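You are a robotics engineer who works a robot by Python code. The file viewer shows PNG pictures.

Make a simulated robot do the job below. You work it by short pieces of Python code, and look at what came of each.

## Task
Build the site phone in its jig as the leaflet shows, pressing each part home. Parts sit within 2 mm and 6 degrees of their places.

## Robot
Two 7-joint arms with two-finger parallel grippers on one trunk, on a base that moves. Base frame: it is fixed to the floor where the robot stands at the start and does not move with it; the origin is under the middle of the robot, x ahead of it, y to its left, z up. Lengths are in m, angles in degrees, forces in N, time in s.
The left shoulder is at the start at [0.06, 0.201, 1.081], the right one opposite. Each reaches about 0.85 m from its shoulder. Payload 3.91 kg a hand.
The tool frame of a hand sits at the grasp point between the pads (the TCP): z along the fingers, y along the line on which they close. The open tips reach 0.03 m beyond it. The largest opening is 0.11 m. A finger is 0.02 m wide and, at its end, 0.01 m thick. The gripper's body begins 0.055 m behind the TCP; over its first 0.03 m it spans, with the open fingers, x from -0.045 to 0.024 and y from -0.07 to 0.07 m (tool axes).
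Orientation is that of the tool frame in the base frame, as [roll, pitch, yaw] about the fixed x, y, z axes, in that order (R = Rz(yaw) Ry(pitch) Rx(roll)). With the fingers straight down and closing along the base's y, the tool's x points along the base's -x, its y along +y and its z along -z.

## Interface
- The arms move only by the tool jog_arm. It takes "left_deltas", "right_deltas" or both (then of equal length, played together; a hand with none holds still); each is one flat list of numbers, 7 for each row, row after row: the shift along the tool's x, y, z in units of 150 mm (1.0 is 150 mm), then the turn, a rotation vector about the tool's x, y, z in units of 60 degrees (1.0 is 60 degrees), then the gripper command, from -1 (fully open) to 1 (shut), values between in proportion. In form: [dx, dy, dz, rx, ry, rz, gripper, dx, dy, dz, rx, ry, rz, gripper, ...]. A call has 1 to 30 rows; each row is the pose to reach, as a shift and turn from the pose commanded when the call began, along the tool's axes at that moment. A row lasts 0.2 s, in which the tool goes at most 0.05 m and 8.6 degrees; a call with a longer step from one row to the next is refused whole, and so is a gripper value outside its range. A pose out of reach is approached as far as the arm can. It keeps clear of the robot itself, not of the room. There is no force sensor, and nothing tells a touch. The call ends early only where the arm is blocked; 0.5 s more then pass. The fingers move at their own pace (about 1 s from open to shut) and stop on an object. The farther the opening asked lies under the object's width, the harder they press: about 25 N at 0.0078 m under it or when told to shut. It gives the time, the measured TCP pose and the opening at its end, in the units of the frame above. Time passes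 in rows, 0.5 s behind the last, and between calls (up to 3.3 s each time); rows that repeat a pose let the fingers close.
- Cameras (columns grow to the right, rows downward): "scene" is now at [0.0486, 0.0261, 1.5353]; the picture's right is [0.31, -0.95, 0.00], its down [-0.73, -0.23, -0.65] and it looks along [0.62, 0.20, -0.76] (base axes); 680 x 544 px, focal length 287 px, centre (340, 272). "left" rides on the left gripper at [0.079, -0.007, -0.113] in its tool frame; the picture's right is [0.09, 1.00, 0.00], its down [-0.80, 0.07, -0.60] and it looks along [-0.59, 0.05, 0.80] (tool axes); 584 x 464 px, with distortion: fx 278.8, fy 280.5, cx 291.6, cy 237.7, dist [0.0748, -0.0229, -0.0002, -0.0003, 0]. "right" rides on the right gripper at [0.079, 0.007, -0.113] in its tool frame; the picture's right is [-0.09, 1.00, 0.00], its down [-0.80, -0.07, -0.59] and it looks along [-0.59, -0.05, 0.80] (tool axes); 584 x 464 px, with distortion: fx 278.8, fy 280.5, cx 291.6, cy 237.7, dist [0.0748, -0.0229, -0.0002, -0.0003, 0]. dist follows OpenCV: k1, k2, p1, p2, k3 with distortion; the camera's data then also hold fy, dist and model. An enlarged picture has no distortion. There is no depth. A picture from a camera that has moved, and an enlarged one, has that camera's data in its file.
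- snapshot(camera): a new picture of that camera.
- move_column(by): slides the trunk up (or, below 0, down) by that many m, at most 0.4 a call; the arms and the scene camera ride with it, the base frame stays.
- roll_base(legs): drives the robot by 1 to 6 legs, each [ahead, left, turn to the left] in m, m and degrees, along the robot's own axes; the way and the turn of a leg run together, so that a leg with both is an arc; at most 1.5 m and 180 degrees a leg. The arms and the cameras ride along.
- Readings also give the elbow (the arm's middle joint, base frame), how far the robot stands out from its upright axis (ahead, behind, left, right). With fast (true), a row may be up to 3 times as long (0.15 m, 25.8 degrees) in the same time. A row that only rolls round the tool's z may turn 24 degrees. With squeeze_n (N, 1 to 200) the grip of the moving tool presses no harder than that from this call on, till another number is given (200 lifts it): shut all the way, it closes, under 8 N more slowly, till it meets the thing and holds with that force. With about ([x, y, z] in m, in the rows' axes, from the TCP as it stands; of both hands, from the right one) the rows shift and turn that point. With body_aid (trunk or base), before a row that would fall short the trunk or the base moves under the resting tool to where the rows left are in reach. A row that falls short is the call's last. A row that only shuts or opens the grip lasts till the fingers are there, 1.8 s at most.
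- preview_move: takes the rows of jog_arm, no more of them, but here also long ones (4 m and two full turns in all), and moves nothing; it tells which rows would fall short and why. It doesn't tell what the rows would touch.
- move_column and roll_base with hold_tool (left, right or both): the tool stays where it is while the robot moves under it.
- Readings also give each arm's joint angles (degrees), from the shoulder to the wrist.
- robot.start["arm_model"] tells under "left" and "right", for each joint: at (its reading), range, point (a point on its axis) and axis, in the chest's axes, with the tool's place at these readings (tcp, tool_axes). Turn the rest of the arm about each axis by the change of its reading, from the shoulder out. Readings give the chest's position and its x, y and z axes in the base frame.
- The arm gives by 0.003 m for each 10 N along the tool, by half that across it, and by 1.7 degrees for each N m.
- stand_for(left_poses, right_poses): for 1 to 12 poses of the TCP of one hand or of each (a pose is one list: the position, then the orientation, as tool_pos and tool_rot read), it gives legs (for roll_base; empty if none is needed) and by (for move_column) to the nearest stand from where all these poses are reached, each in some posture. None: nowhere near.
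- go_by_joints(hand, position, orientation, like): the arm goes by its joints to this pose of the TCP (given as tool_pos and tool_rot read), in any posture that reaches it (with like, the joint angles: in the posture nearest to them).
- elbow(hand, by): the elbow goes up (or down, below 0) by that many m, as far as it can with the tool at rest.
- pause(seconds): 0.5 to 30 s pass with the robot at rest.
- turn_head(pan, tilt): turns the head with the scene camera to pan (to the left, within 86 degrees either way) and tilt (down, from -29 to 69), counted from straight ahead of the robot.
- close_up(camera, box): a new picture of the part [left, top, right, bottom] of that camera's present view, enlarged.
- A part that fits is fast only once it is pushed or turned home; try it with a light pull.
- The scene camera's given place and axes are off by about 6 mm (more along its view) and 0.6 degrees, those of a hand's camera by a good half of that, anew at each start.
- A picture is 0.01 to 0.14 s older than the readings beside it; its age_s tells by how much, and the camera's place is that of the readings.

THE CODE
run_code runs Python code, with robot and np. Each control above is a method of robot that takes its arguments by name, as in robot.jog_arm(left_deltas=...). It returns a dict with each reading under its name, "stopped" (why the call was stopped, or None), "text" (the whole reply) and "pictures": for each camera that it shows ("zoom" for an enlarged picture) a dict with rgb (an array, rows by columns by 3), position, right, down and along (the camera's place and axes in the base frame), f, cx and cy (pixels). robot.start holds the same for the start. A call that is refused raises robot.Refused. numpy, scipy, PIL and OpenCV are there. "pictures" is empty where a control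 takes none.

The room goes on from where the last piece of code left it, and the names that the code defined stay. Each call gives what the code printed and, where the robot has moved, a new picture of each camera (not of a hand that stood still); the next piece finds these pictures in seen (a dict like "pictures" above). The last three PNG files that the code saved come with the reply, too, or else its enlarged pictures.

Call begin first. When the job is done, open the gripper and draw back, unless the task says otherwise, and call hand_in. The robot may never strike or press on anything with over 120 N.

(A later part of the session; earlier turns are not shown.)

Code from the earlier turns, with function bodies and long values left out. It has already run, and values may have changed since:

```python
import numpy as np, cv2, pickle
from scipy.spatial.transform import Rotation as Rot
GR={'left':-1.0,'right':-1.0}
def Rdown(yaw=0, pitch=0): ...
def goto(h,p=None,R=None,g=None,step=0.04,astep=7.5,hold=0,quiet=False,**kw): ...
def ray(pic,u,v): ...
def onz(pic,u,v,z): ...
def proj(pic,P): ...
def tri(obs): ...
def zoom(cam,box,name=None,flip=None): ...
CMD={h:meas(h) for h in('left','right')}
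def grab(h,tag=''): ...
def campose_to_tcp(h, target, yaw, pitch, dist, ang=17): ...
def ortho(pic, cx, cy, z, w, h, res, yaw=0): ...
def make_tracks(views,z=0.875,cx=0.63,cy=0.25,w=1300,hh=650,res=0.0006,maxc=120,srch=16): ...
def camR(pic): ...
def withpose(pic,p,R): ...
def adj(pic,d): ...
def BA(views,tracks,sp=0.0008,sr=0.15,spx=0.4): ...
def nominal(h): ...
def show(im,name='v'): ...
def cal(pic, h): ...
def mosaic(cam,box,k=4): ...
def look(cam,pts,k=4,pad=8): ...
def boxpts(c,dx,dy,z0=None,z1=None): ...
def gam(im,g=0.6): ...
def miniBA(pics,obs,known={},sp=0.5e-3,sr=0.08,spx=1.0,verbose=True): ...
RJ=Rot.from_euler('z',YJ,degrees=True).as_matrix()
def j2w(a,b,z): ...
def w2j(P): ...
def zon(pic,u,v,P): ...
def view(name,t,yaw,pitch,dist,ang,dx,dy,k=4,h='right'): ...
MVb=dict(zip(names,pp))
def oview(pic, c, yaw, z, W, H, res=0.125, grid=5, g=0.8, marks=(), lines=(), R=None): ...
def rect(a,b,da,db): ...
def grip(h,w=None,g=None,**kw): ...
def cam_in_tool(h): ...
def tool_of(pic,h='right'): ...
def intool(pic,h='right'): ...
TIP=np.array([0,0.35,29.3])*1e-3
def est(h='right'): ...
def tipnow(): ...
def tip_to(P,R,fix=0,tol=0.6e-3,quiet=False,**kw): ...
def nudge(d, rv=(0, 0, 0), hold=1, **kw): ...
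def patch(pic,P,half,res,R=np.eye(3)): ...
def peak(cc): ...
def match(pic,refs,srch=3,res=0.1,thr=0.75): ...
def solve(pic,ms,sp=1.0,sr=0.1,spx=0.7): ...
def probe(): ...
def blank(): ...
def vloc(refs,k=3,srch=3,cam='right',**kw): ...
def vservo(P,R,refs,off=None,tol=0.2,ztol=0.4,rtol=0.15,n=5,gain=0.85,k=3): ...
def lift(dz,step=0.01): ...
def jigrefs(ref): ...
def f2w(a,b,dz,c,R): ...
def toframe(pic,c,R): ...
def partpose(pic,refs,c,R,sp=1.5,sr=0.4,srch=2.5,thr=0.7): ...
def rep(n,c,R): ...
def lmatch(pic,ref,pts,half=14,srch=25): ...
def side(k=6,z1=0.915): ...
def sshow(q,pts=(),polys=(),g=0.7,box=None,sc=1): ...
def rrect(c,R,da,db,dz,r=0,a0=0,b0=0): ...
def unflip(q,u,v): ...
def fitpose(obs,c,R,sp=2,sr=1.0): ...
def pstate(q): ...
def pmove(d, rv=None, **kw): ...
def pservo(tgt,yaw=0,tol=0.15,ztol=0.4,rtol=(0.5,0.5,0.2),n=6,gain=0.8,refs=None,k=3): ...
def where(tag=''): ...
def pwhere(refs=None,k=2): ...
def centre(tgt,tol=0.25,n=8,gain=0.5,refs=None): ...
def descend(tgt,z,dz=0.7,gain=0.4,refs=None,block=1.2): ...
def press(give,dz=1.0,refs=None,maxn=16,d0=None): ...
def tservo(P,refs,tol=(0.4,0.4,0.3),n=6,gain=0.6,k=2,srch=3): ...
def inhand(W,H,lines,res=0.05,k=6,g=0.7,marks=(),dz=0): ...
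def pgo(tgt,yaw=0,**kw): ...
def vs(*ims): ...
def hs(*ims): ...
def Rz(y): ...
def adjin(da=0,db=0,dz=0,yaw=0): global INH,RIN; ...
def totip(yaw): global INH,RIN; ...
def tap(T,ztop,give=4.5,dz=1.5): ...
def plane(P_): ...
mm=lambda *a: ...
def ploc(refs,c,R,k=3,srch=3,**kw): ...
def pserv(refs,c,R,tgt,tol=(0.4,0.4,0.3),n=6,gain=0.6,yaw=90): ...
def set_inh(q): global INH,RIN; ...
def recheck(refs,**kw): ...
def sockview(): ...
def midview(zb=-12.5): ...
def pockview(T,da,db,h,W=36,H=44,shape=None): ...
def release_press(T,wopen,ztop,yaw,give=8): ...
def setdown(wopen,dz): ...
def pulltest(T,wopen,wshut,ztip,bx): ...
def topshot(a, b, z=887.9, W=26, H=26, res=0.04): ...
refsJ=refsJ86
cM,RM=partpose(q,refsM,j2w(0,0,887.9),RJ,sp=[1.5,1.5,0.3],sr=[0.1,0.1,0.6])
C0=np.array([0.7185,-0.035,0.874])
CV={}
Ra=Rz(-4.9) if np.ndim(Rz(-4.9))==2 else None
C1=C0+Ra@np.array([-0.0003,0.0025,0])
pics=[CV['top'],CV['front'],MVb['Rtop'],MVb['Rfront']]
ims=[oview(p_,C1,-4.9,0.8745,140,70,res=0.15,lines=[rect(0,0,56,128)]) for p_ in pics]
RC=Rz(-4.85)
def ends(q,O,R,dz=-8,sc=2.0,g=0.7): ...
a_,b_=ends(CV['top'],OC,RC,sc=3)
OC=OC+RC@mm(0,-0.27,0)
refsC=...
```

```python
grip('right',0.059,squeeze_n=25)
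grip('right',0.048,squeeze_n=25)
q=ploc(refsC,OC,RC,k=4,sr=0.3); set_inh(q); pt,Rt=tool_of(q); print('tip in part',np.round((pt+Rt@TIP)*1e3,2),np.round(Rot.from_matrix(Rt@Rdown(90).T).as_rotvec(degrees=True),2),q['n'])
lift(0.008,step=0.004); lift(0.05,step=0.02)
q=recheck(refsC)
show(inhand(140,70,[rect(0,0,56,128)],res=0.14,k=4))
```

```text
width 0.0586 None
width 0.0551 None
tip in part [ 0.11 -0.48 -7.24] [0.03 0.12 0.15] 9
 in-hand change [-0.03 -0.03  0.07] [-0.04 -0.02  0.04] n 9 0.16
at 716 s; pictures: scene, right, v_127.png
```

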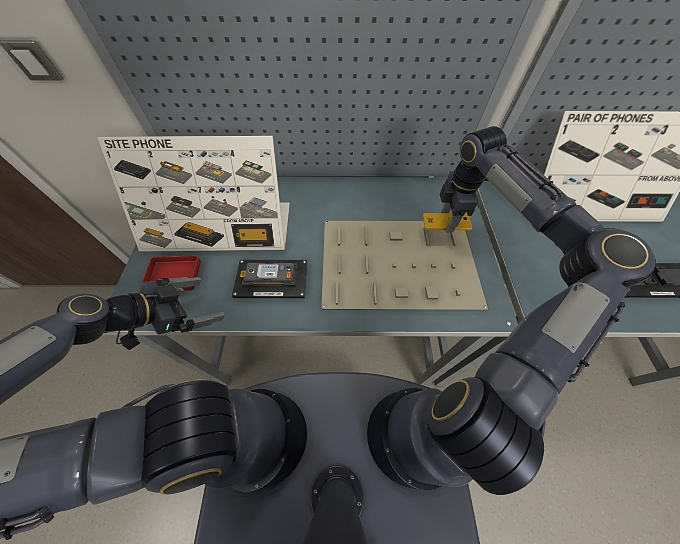

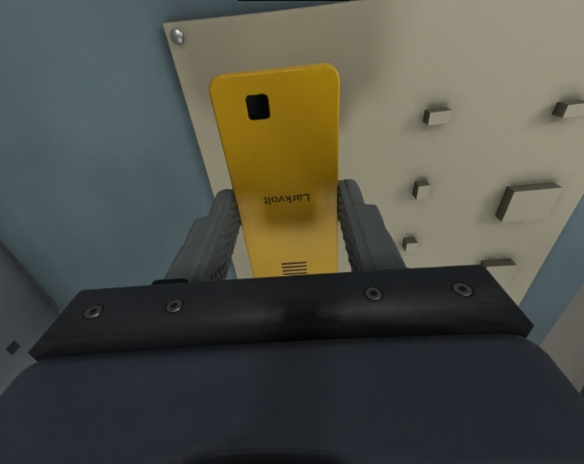

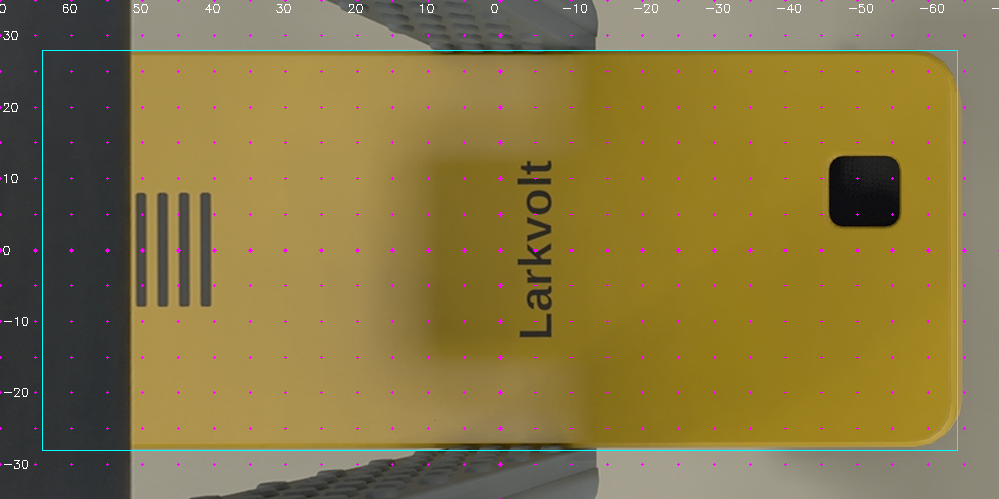

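```python
T=(-0.3,-0.3)
pgo((T[0],-150,945),yaw=-0.15,step=0.03)
pgo((T[0],T[1],930),yaw=-0.15,step=0.03)
pgo((T[0],T[1],903),yaw=-0.15,step=0.01,hold=2)
recheck(refsC)
v,cc=centre(T,tol=0.3,n=4)
def showcover(sc=1.6,box=None):
    q=vloc(refsJ,3); c,R=pstate(q); Ls=side()
    polys=[rrect(c,R,56,128,-8,6),rrect(c,R,56,128,-0.8,6),rrect(cM,RM,56,128,883.3-888.1,6),rrect(cM,RM,52,124,-0.1,4.5)]
    bx=np.array(boxpts(j2w(0,0,875),0.04,0.075,0.868,0.906)) if box is None else box
    return sshow(Ls,polys=polys,box=bx,sc=sc,g=0.6),sshow(Ls,box=bx,sc=sc,g=0.6)
a_,b_=showcover(); show(a_); show(b_)
```

```text
in-hand change [ 0.01  0.07 -0.07] [-0.01 -0.04  0.01] n 9 0.15
 cmd [ -0.29  -0.23 902.93] vis [ -0.31  -0.48 902.97] d [-0.01 -0.25  0.04] rot [ 0.08  0.12 -0.13] 11
at 723 s; pictures: scene, right, v_128.png, v_129.png
```

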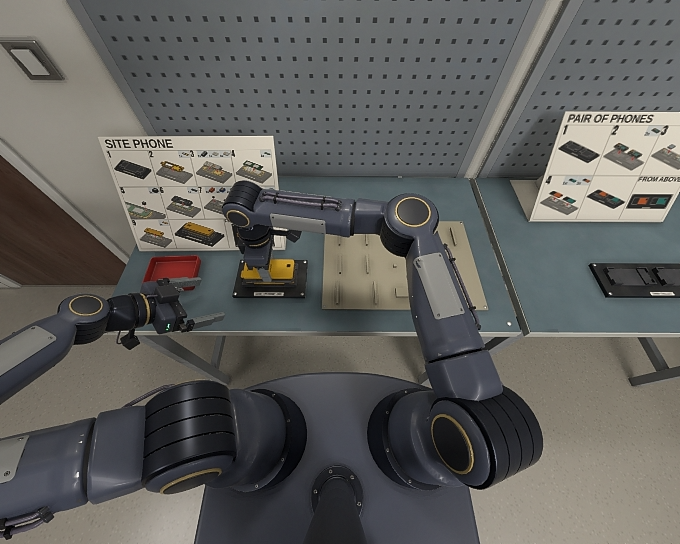

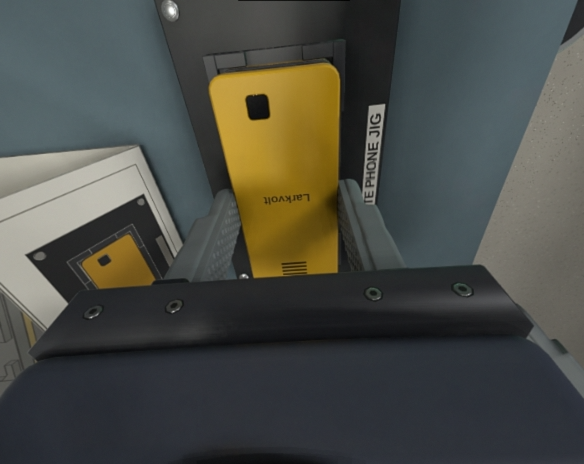

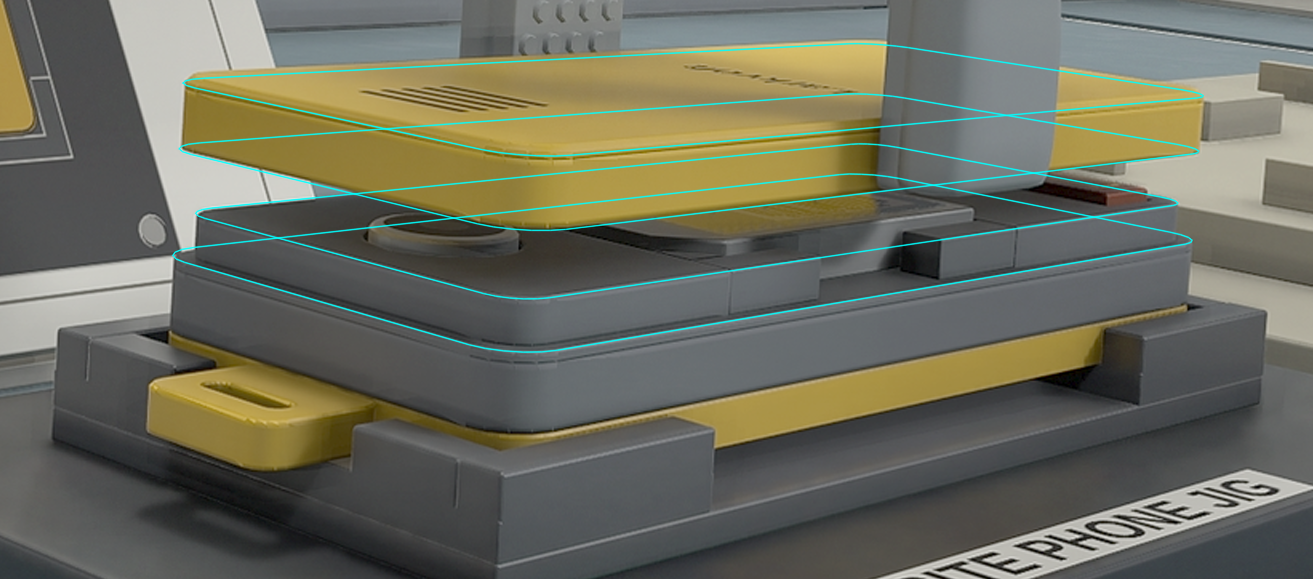

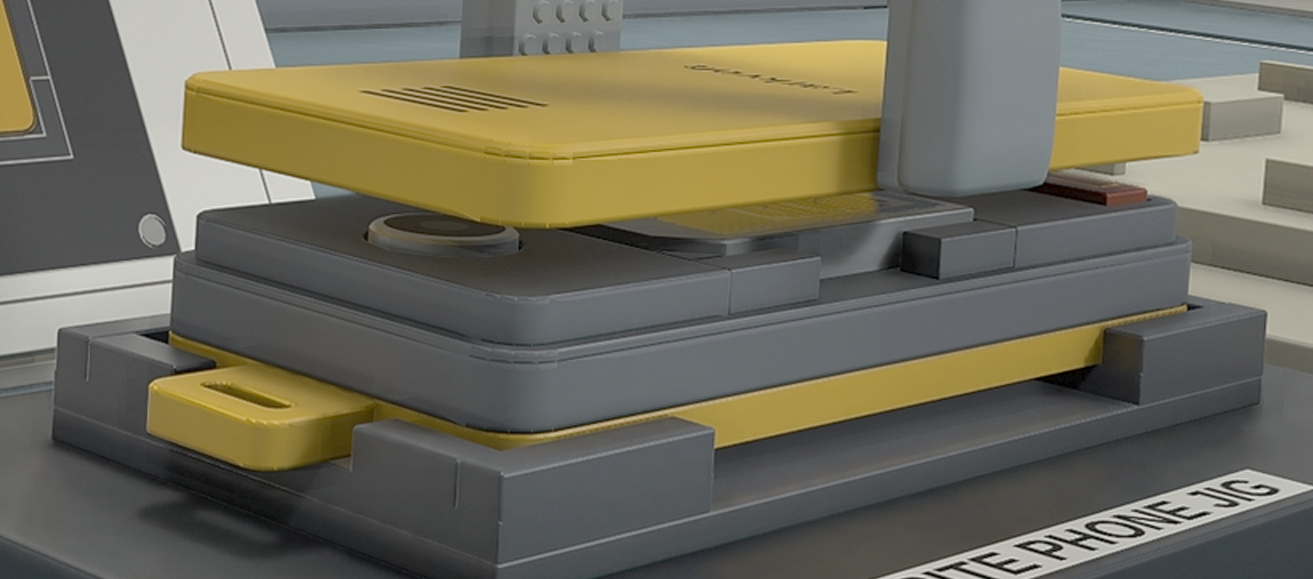

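```python
T=(-0.25,-0.15)
ok=descend(T,897.5,dz=1.5); centre(T,tol=0.25,n=4)
ok=descend(T,892.0,dz=0.8,block=1.3); print(ok)
a_,b_=showcover(); show(b_)
```

```text
cmd [ -0.29  -0.23 902.93] vis [ -0.31  -0.48 902.97] d [-0.01 -0.25  0.04] rot [ 0.08  0.12 -0.13] 11
 cmd [ -0.29  -0.1  901.43] vis [ -0.32  -0.56 902.88] d [-0.02 -0.46  1.45] rot [ 0.13  0.11 -0.13] 11
blocked?
 cmd [ -0.29  -0.1  901.43] vis [ -0.32  -0.56 902.88] d [-0.02 -0.46  1.45] rot [ 0.13  0.11 -0.13] 11
 cmd [ -0.26   0.11 901.43] vis [ -0.42  -0.65 902.28] d [-0.16 -0.76  0.85] rot [ 0.11  0.11 -0.13] 11
 cmd [ -0.18   0.36 901.43] vis [ -0.4   -0.66 902.31] d [-0.22 -1.02  0.88] rot [ 0.11  0.11 -0.13] 11
 cmd [ -0.1    0.61 901.43] vis [ -0.4   -0.66 902.31] d [-0.3  -1.27  0.88] rot [ 0.11  0.11 -0.13] 11
 cmd [ -0.03   0.87 901.43] vis [ -0.39  -0.66 902.32] d [-0.36 -1.53  0.89] rot [ 0.12  0.11 -0.13] 11
 cmd [ -0.03   0.87 901.43] vis [ -0.39  -0.66 902.32] d [-0.36 -1.52  0.89] rot [ 0.11  0.11 -0.13] 11
 cmd [ -0.03   1.07 900.63] vis [  0.55  -0.64 901.91] d [ 0.58 -1.71  1.28] rot [ 0.07  0.07 -0.17] 11
 cmd [ -0.35   1.26 899.83] vis [  0.38   0.15 900.75] d [ 0.73 -1.12  0.92] rot [ 0.07  0.04 -0.15] 13
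 cmd [ -0.6    1.15 899.03] vis [ -0.38  -0.33 900.  ] d [ 0.22 -1.48  0.97] rot [ 0.06  0.04 -0.14] 10
 cmd [ -0.6    1.15 898.23] vis [ -0.13  -0.38 899.52] d [ 0.47 -1.53  1.29] rot [ 0.07  0.07 -0.15] 10
 cmd [ -0.6    1.24 897.43] vis [  0.21  -0.47 898.7 ] d [ 0.81 -1.7   1.27] rot [ 0.13 -0.01 -0.15] 10
 cmd [ -0.78   1.36 896.63] vis [ -0.66   0.18 897.39] d [ 0.12 -1.19  0.76] rot [ 0.03  0.02 -0.13] 10
 cmd [ -0.62   1.23 895.83] vis [ -0.44   0.47 896.56] d [ 0.18 -0.77  0.73] rot [ 0.12  0.13 -0.14] 12
 cmd [ -0.62   0.99 895.03] vis [ -0.29   0.06 896.22] d [ 0.32 -0.93  1.19] rot [ 0.06  0.04 -0.17] 10
 cmd [ -0.62   0.9  894.23] vis [ -0.38  -0.13 895.18] d [ 0.23 -1.03  0.95] rot [ 0.16  0.01 -0.16] 10
 cmd [ -0.62   0.9  893.43] vis [ -0.4   -0.25 894.66] d [ 0.22 -1.15  1.23] rot [ 0.16  0.01 -0.16] 10
 cmd [ -0.62   0.9  892.63] vis [ -0.46  -0.26 893.82] d [ 0.16 -1.17  1.19] rot [ 0.12 -0.   -0.15] 10
 cmd [ -0.53   0.9  891.83] vis [ -0.45  -0.33 892.58] d [ 0.08 -1.23  0.75] rot [ 0.11  0.02 -0.15] 10
 cmd [ -0.45   0.9  891.25] vis [ -0.56  -0.31 892.18] d [-0.1  -1.21  0.93] rot [ 0.1   0.03 -0.14] 10
True
at 733 s; pictures: scene, right, v_130.png
```

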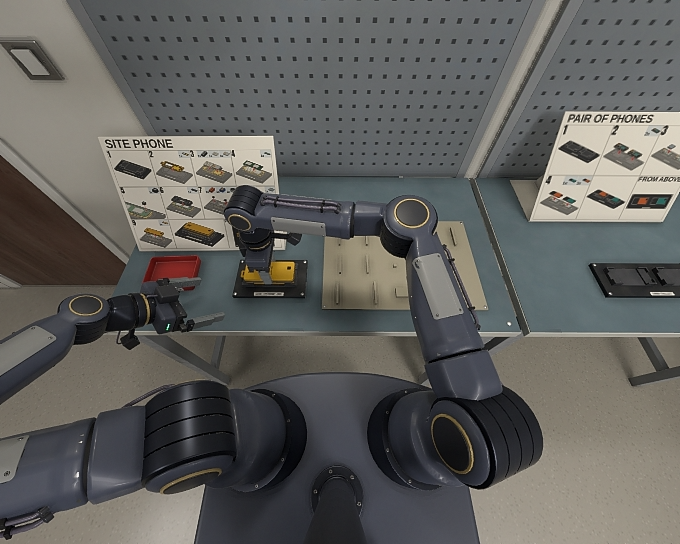

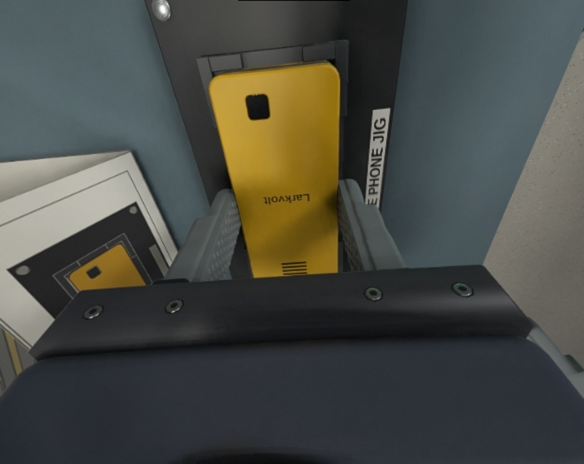

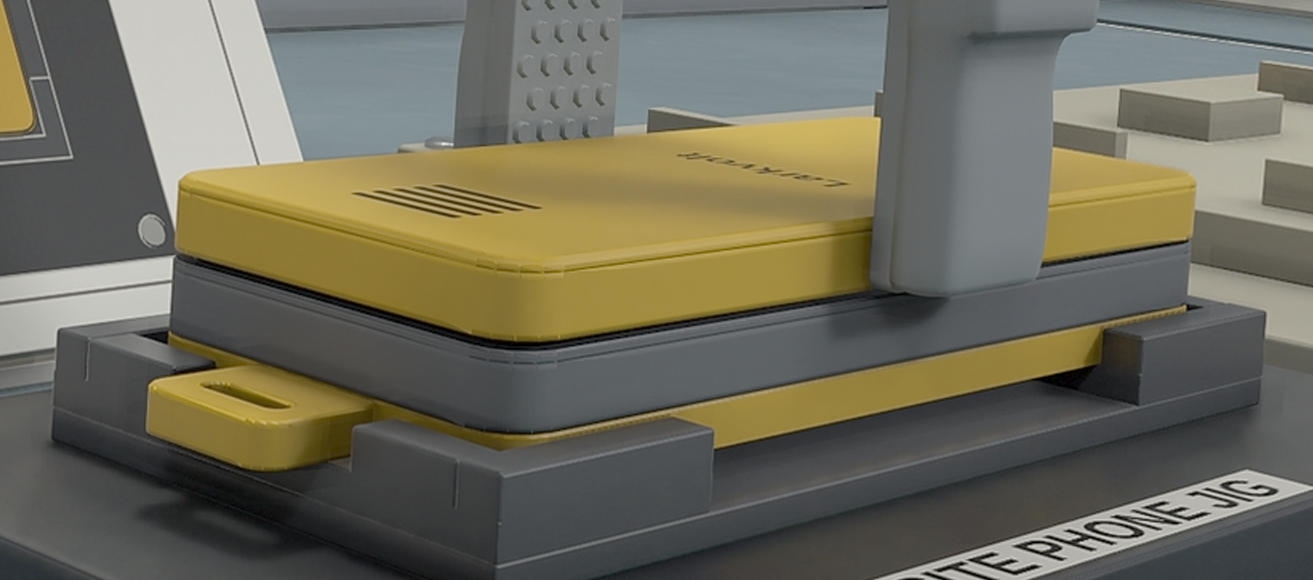

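```python
v,cc=press(8.5,dz=1.0,d0=1.0)
a_,b_=showcover(); show(b_)
```

```text
cmd [ -0.45   0.9  891.25] vis [ -0.56  -0.31 892.18] d [-0.1  -1.21  0.93] rot [ 0.1   0.03 -0.14] 10
 cmd [ -0.45   0.9  890.25] vis [ -0.62  -0.21 891.47] d [-0.17 -1.11  1.22] rot [-0.05 -0.06 -0.15] 10
 cmd [ -0.45   0.9  889.25] vis [ -0.53  -0.2  891.39] d [-0.08 -1.11  2.14] rot [-0.05 -0.   -0.13] 10
 cmd [ -0.45   0.9  888.25] vis [ -0.39  -0.2  891.42] d [ 0.06 -1.1   3.17] rot [-0.06 -0.01 -0.14] 9
 cmd [ -0.45   0.9  887.25] vis [ -0.37  -0.12 891.4 ] d [ 0.08 -1.03  4.15] rot [-0.11 -0.08 -0.17] 9
 cmd [ -0.45   0.9  886.25] vis [ -0.37  -0.05 891.34] d [ 0.08 -0.95  5.09] rot [-0.03 -0.11 -0.16] 10
 cmd [ -0.45   0.9  885.25] vis [ -0.37  -0.03 891.35] d [ 0.08 -0.93  6.1 ] rot [-0.03 -0.11 -0.16] 9
 cmd [ -0.45   0.9  884.25] vis [ -0.37  -0.01 891.32] d [ 0.08 -0.91  7.07] rot [-0.01 -0.12 -0.16] 9
 cmd [ -0.45   0.9  883.25] vis [ -0.35   0.04 891.27] d [ 0.1  -0.86  8.02] rot [-0.   -0.12 -0.16] 10
 cmd [ -0.45   0.9  882.25] vis [ -0.35   0.07 891.26] d [ 0.1  -0.83  9.01] rot [ 0.01 -0.13 -0.17] 9
 cmd [ -0.45   0.9  881.25] vis [ -0.35   0.12 891.24] d [ 0.11 -0.78  9.99] rot [ 0.02 -0.15 -0.17] 9
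at 738 s; pictures: scene, v_131.png
```

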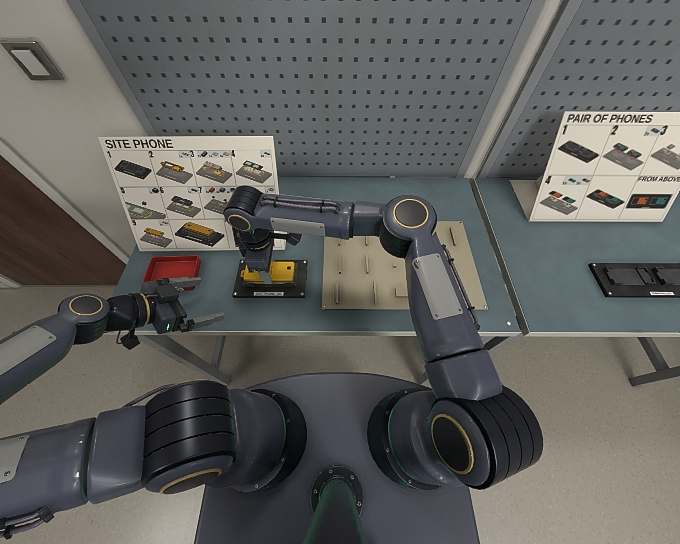

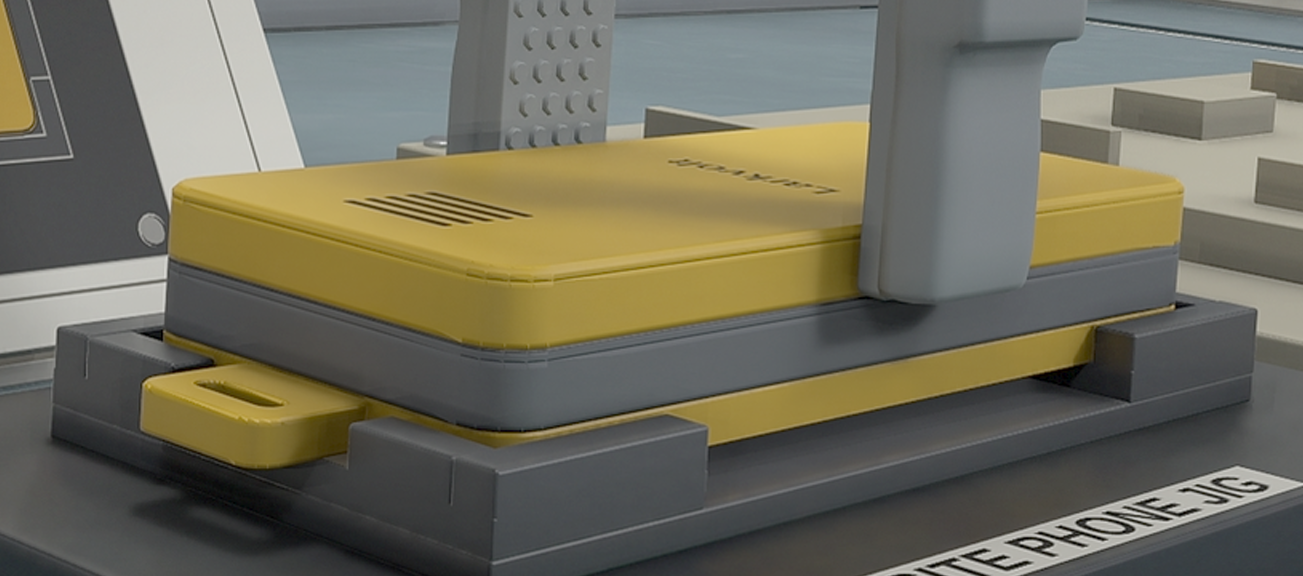

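```python
pmove((0.1,-0.6,8.5),step=0.002); v0,cc=pwhere()
bxC=np.array(boxpts(j2w(0,0,875),0.04,0.075,0.868,0.900))
Ls=side(); im1=sshow(Ls,box=bxC,sc=1.2,g=0.6)
tot=0
while tot<4.5:
    pmove((0,0,1.0),step=0.001); tot+=1; v,cc=pwhere()
    if v[2]-v0[2]>1.3: break
Ls=side(); im2=sshow(Ls,box=bxC,sc=1.2,g=0.6)
show(vs(im1,im2)); print(tot)
```

```text
cmd [ -0.35   0.3  889.75] vis [ -0.27   0.21 891.43] d [ 0.09 -0.09  1.68] rot [-0.03 -0.06 -0.15] 10
 cmd [ -0.35   0.3  890.75] vis [  0.23  -0.25 891.48] d [ 0.59 -0.55  0.73] rot [ 0.03  0.12 -0.16] 9
 cmd [ -0.35   0.3  891.75] vis [  0.23  -0.32 891.62] d [ 0.58 -0.62 -0.13] rot [ 0.21  0.1  -0.14] 9
 cmd [ -0.35   0.3  892.75] vis [  0.35  -0.27 892.45] d [ 0.7  -0.57 -0.3 ] rot [ 0.13  0.04 -0.16] 10
 cmd [ -0.35   0.3  893.75] vis [  0.27  -0.26 893.61] d [ 0.63 -0.56 -0.14] rot [ 0.08  0.16 -0.14] 9
4
at 743 s; pictures: scene, v_132.png
```

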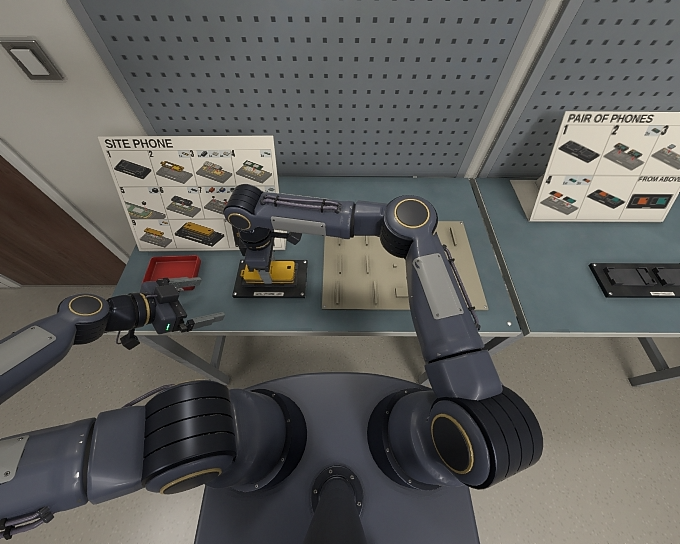

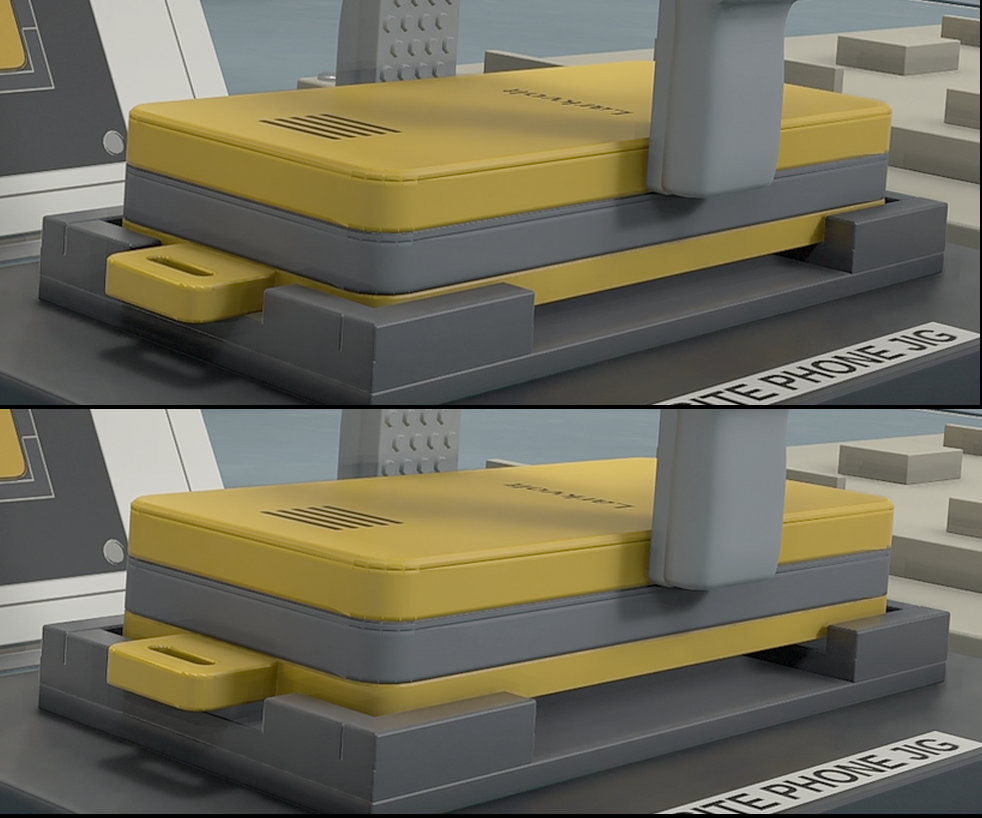

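```python
pmove((0,0,-2.0),step=0.001); pwhere()
pmove((0,0,-2.5),step=0.001); pwhere()
pmove((0,0,-3.5),step=0.001); pwhere()
pmove((0,0,4.0),step=0.002); pwhere()
grip('right',0.075,squeeze_n=25)
pmove((0,0,12),step=0.004); pmove((0,0,40),step=0.015,hold=2)
grip('right',g=-1.0)
Ls=side(); im1=sshow(Ls,box=bxC,sc=1.5,g=0.6); show(im1)
q=vloc(refsJ,4); print(q['n'])
cF,RF=partpose(q,refsC,j2w(0,0,891.4),RJ,sp=[1.5,1.5,0.3],sr=[0.1,0.1,0.6]); rep('cover',cF,RF)
show(oview(q,j2w(0,0,891.4),0,0.8914,160,84,res=0.15,lines=[rect(0,0,56,128)],R=RJ,g=0.7))
```

```text
cmd [ -0.35   0.3  891.75] vis [  0.17  -0.21 892.32] d [ 0.53 -0.52  0.57] rot [-0.02  0.02 -0.12] 9
 cmd [ -0.35   0.3  889.25] vis [  0.07  -0.24 891.44] d [ 0.43 -0.54  2.19] rot [ 0.06 -0.07 -0.15] 10
 cmd [ -0.35   0.3  885.75] vis [  0.05  -0.23 891.32] d [ 0.41 -0.54  5.57] rot [ 0.1  -0.1  -0.16] 10
 cmd [ -0.35   0.3  889.75] vis [  0.07  -0.2  891.43] d [ 0.42 -0.51  1.68] rot [ 0.06 -0.07 -0.16] 10
width 0.0751 None
width 0.1097 None
15
  part: n 11 res [0.2 0.2 0.1 0.2 0.1 0.1 0.  0.3 0.4 0.5 0.5] shift [ 0.16 -0.26 -0.15] turn [-0.03 -0.   -0.11]
cover [  0.16  -0.26 891.25] rot [-0.03 -0.   -0.11]
at 752 s; pictures: scene, right, v_133.png, v_134.png
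```

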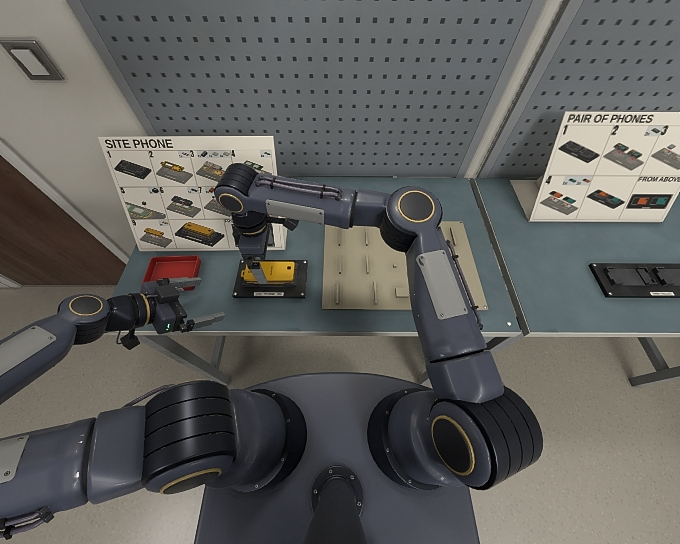

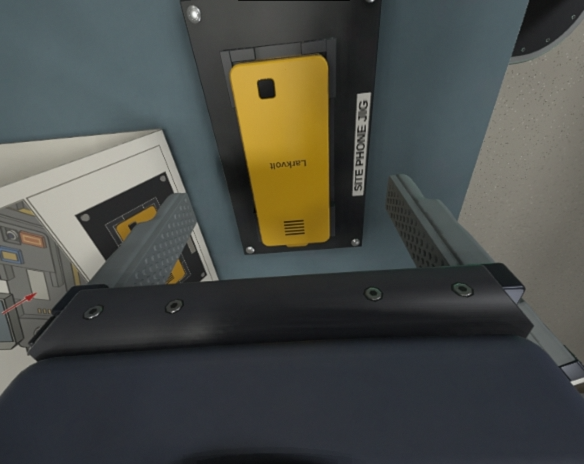

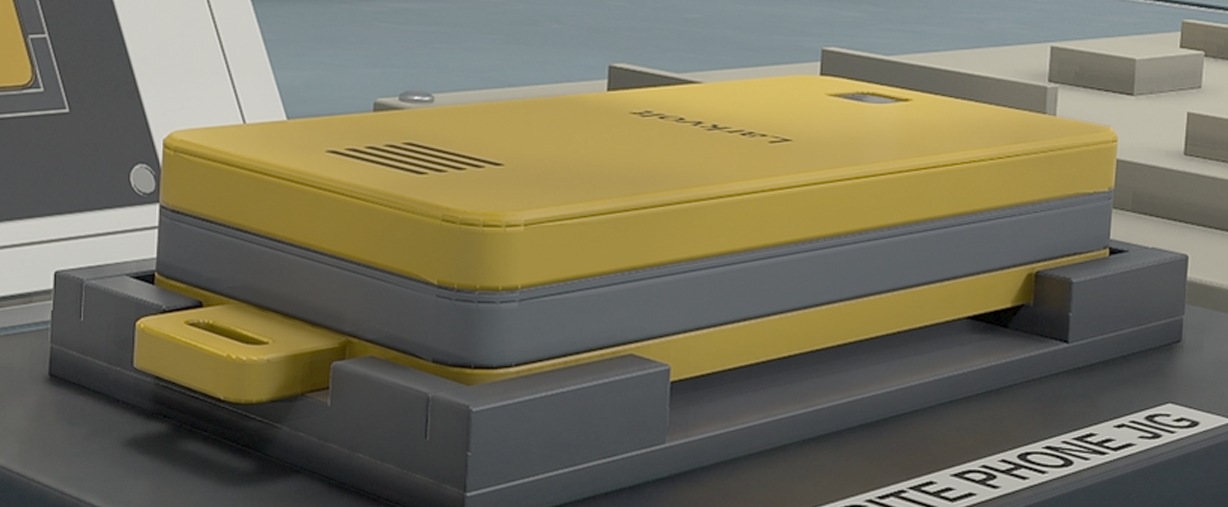

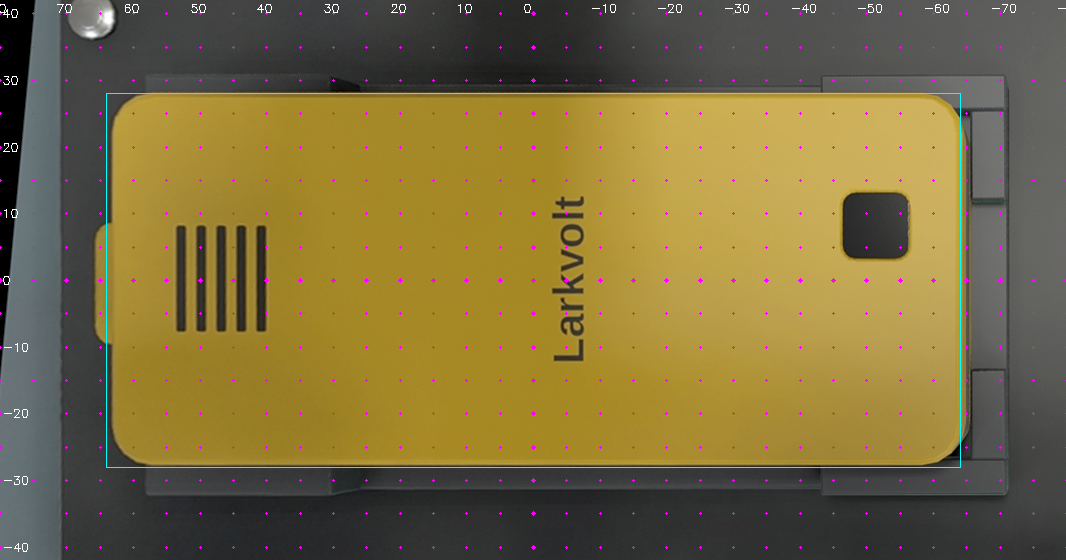

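```python
lift(0.05,step=0.03)
r=goto('right',np.array([0.50,0.20,1.05]),None,step=0.035)
print(CMD['left'][0], GR)
r=goto('left',CMD['left'][0]+np.array([-0.04,0.06,0.07]),None,step=0.025)
robot.pause(seconds=2)
z=robot.close_up(camera='scene',box=[100,125,340,317])['pictures']['zoom']; show(z['rgb'])
z=robot.close_up(camera='scene',box=[215,215,328,305])['pictures']['zoom']; show(z['rgb'])
```

```text
right pos [0.5008 0.2008 1.0517] rot [179.8, 0.0, -94.8] w 0.1097 err mm [0.8 0.8 1.7] stop None
[0.5236 0.61   0.9314] {'left': -1.0, 'right': -1.0}
left pos [0.4844 0.6704 1.0038] rot [-179.9, 50.0, 125.3] w 0.1099 err mm [0.8227 0.3894 2.3857] stop None
at 759 s; pictures: scene, right, left, v_135.png, v_136.png
```

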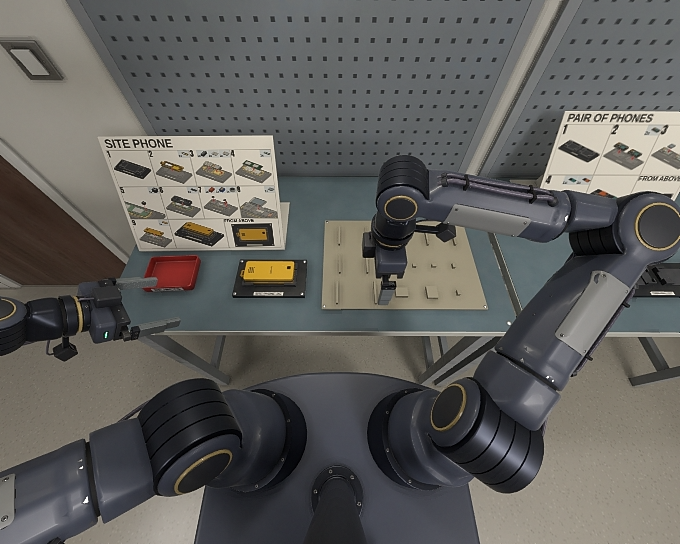

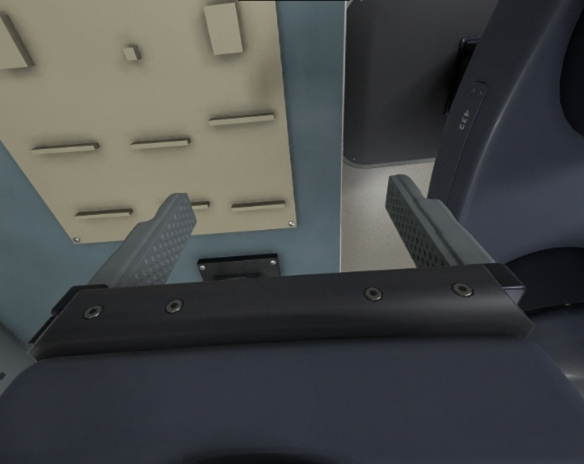

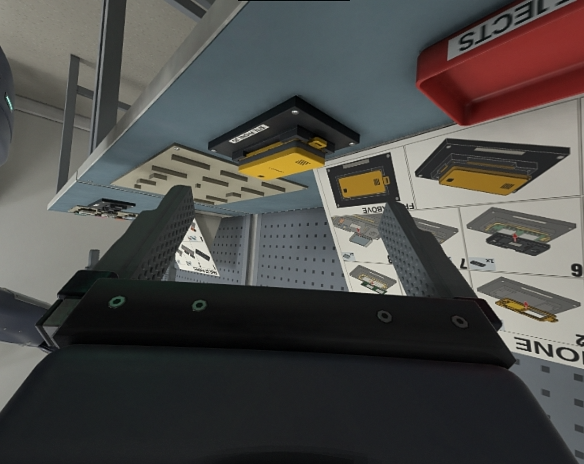

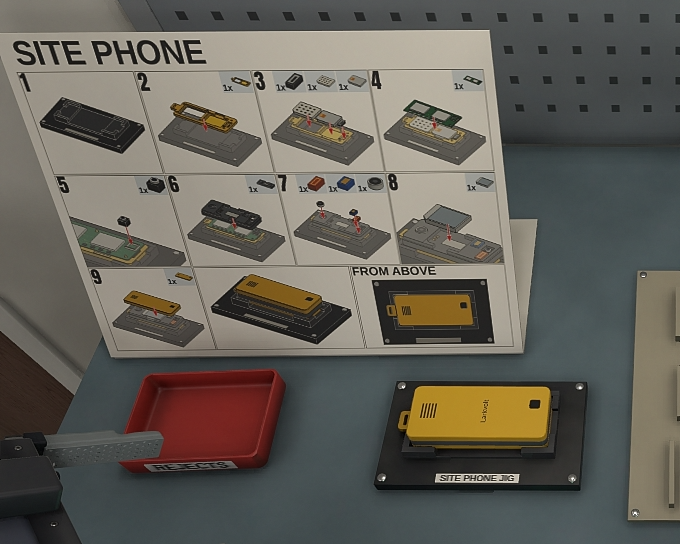

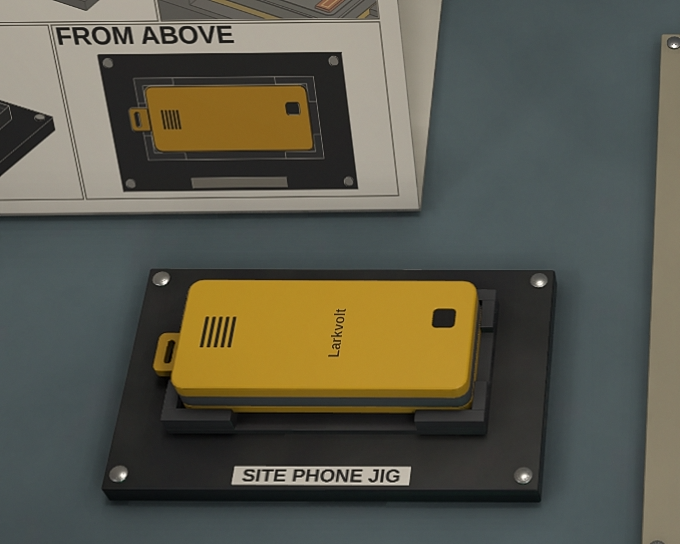

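Request:
hand_in()

```text
Handed in.
```

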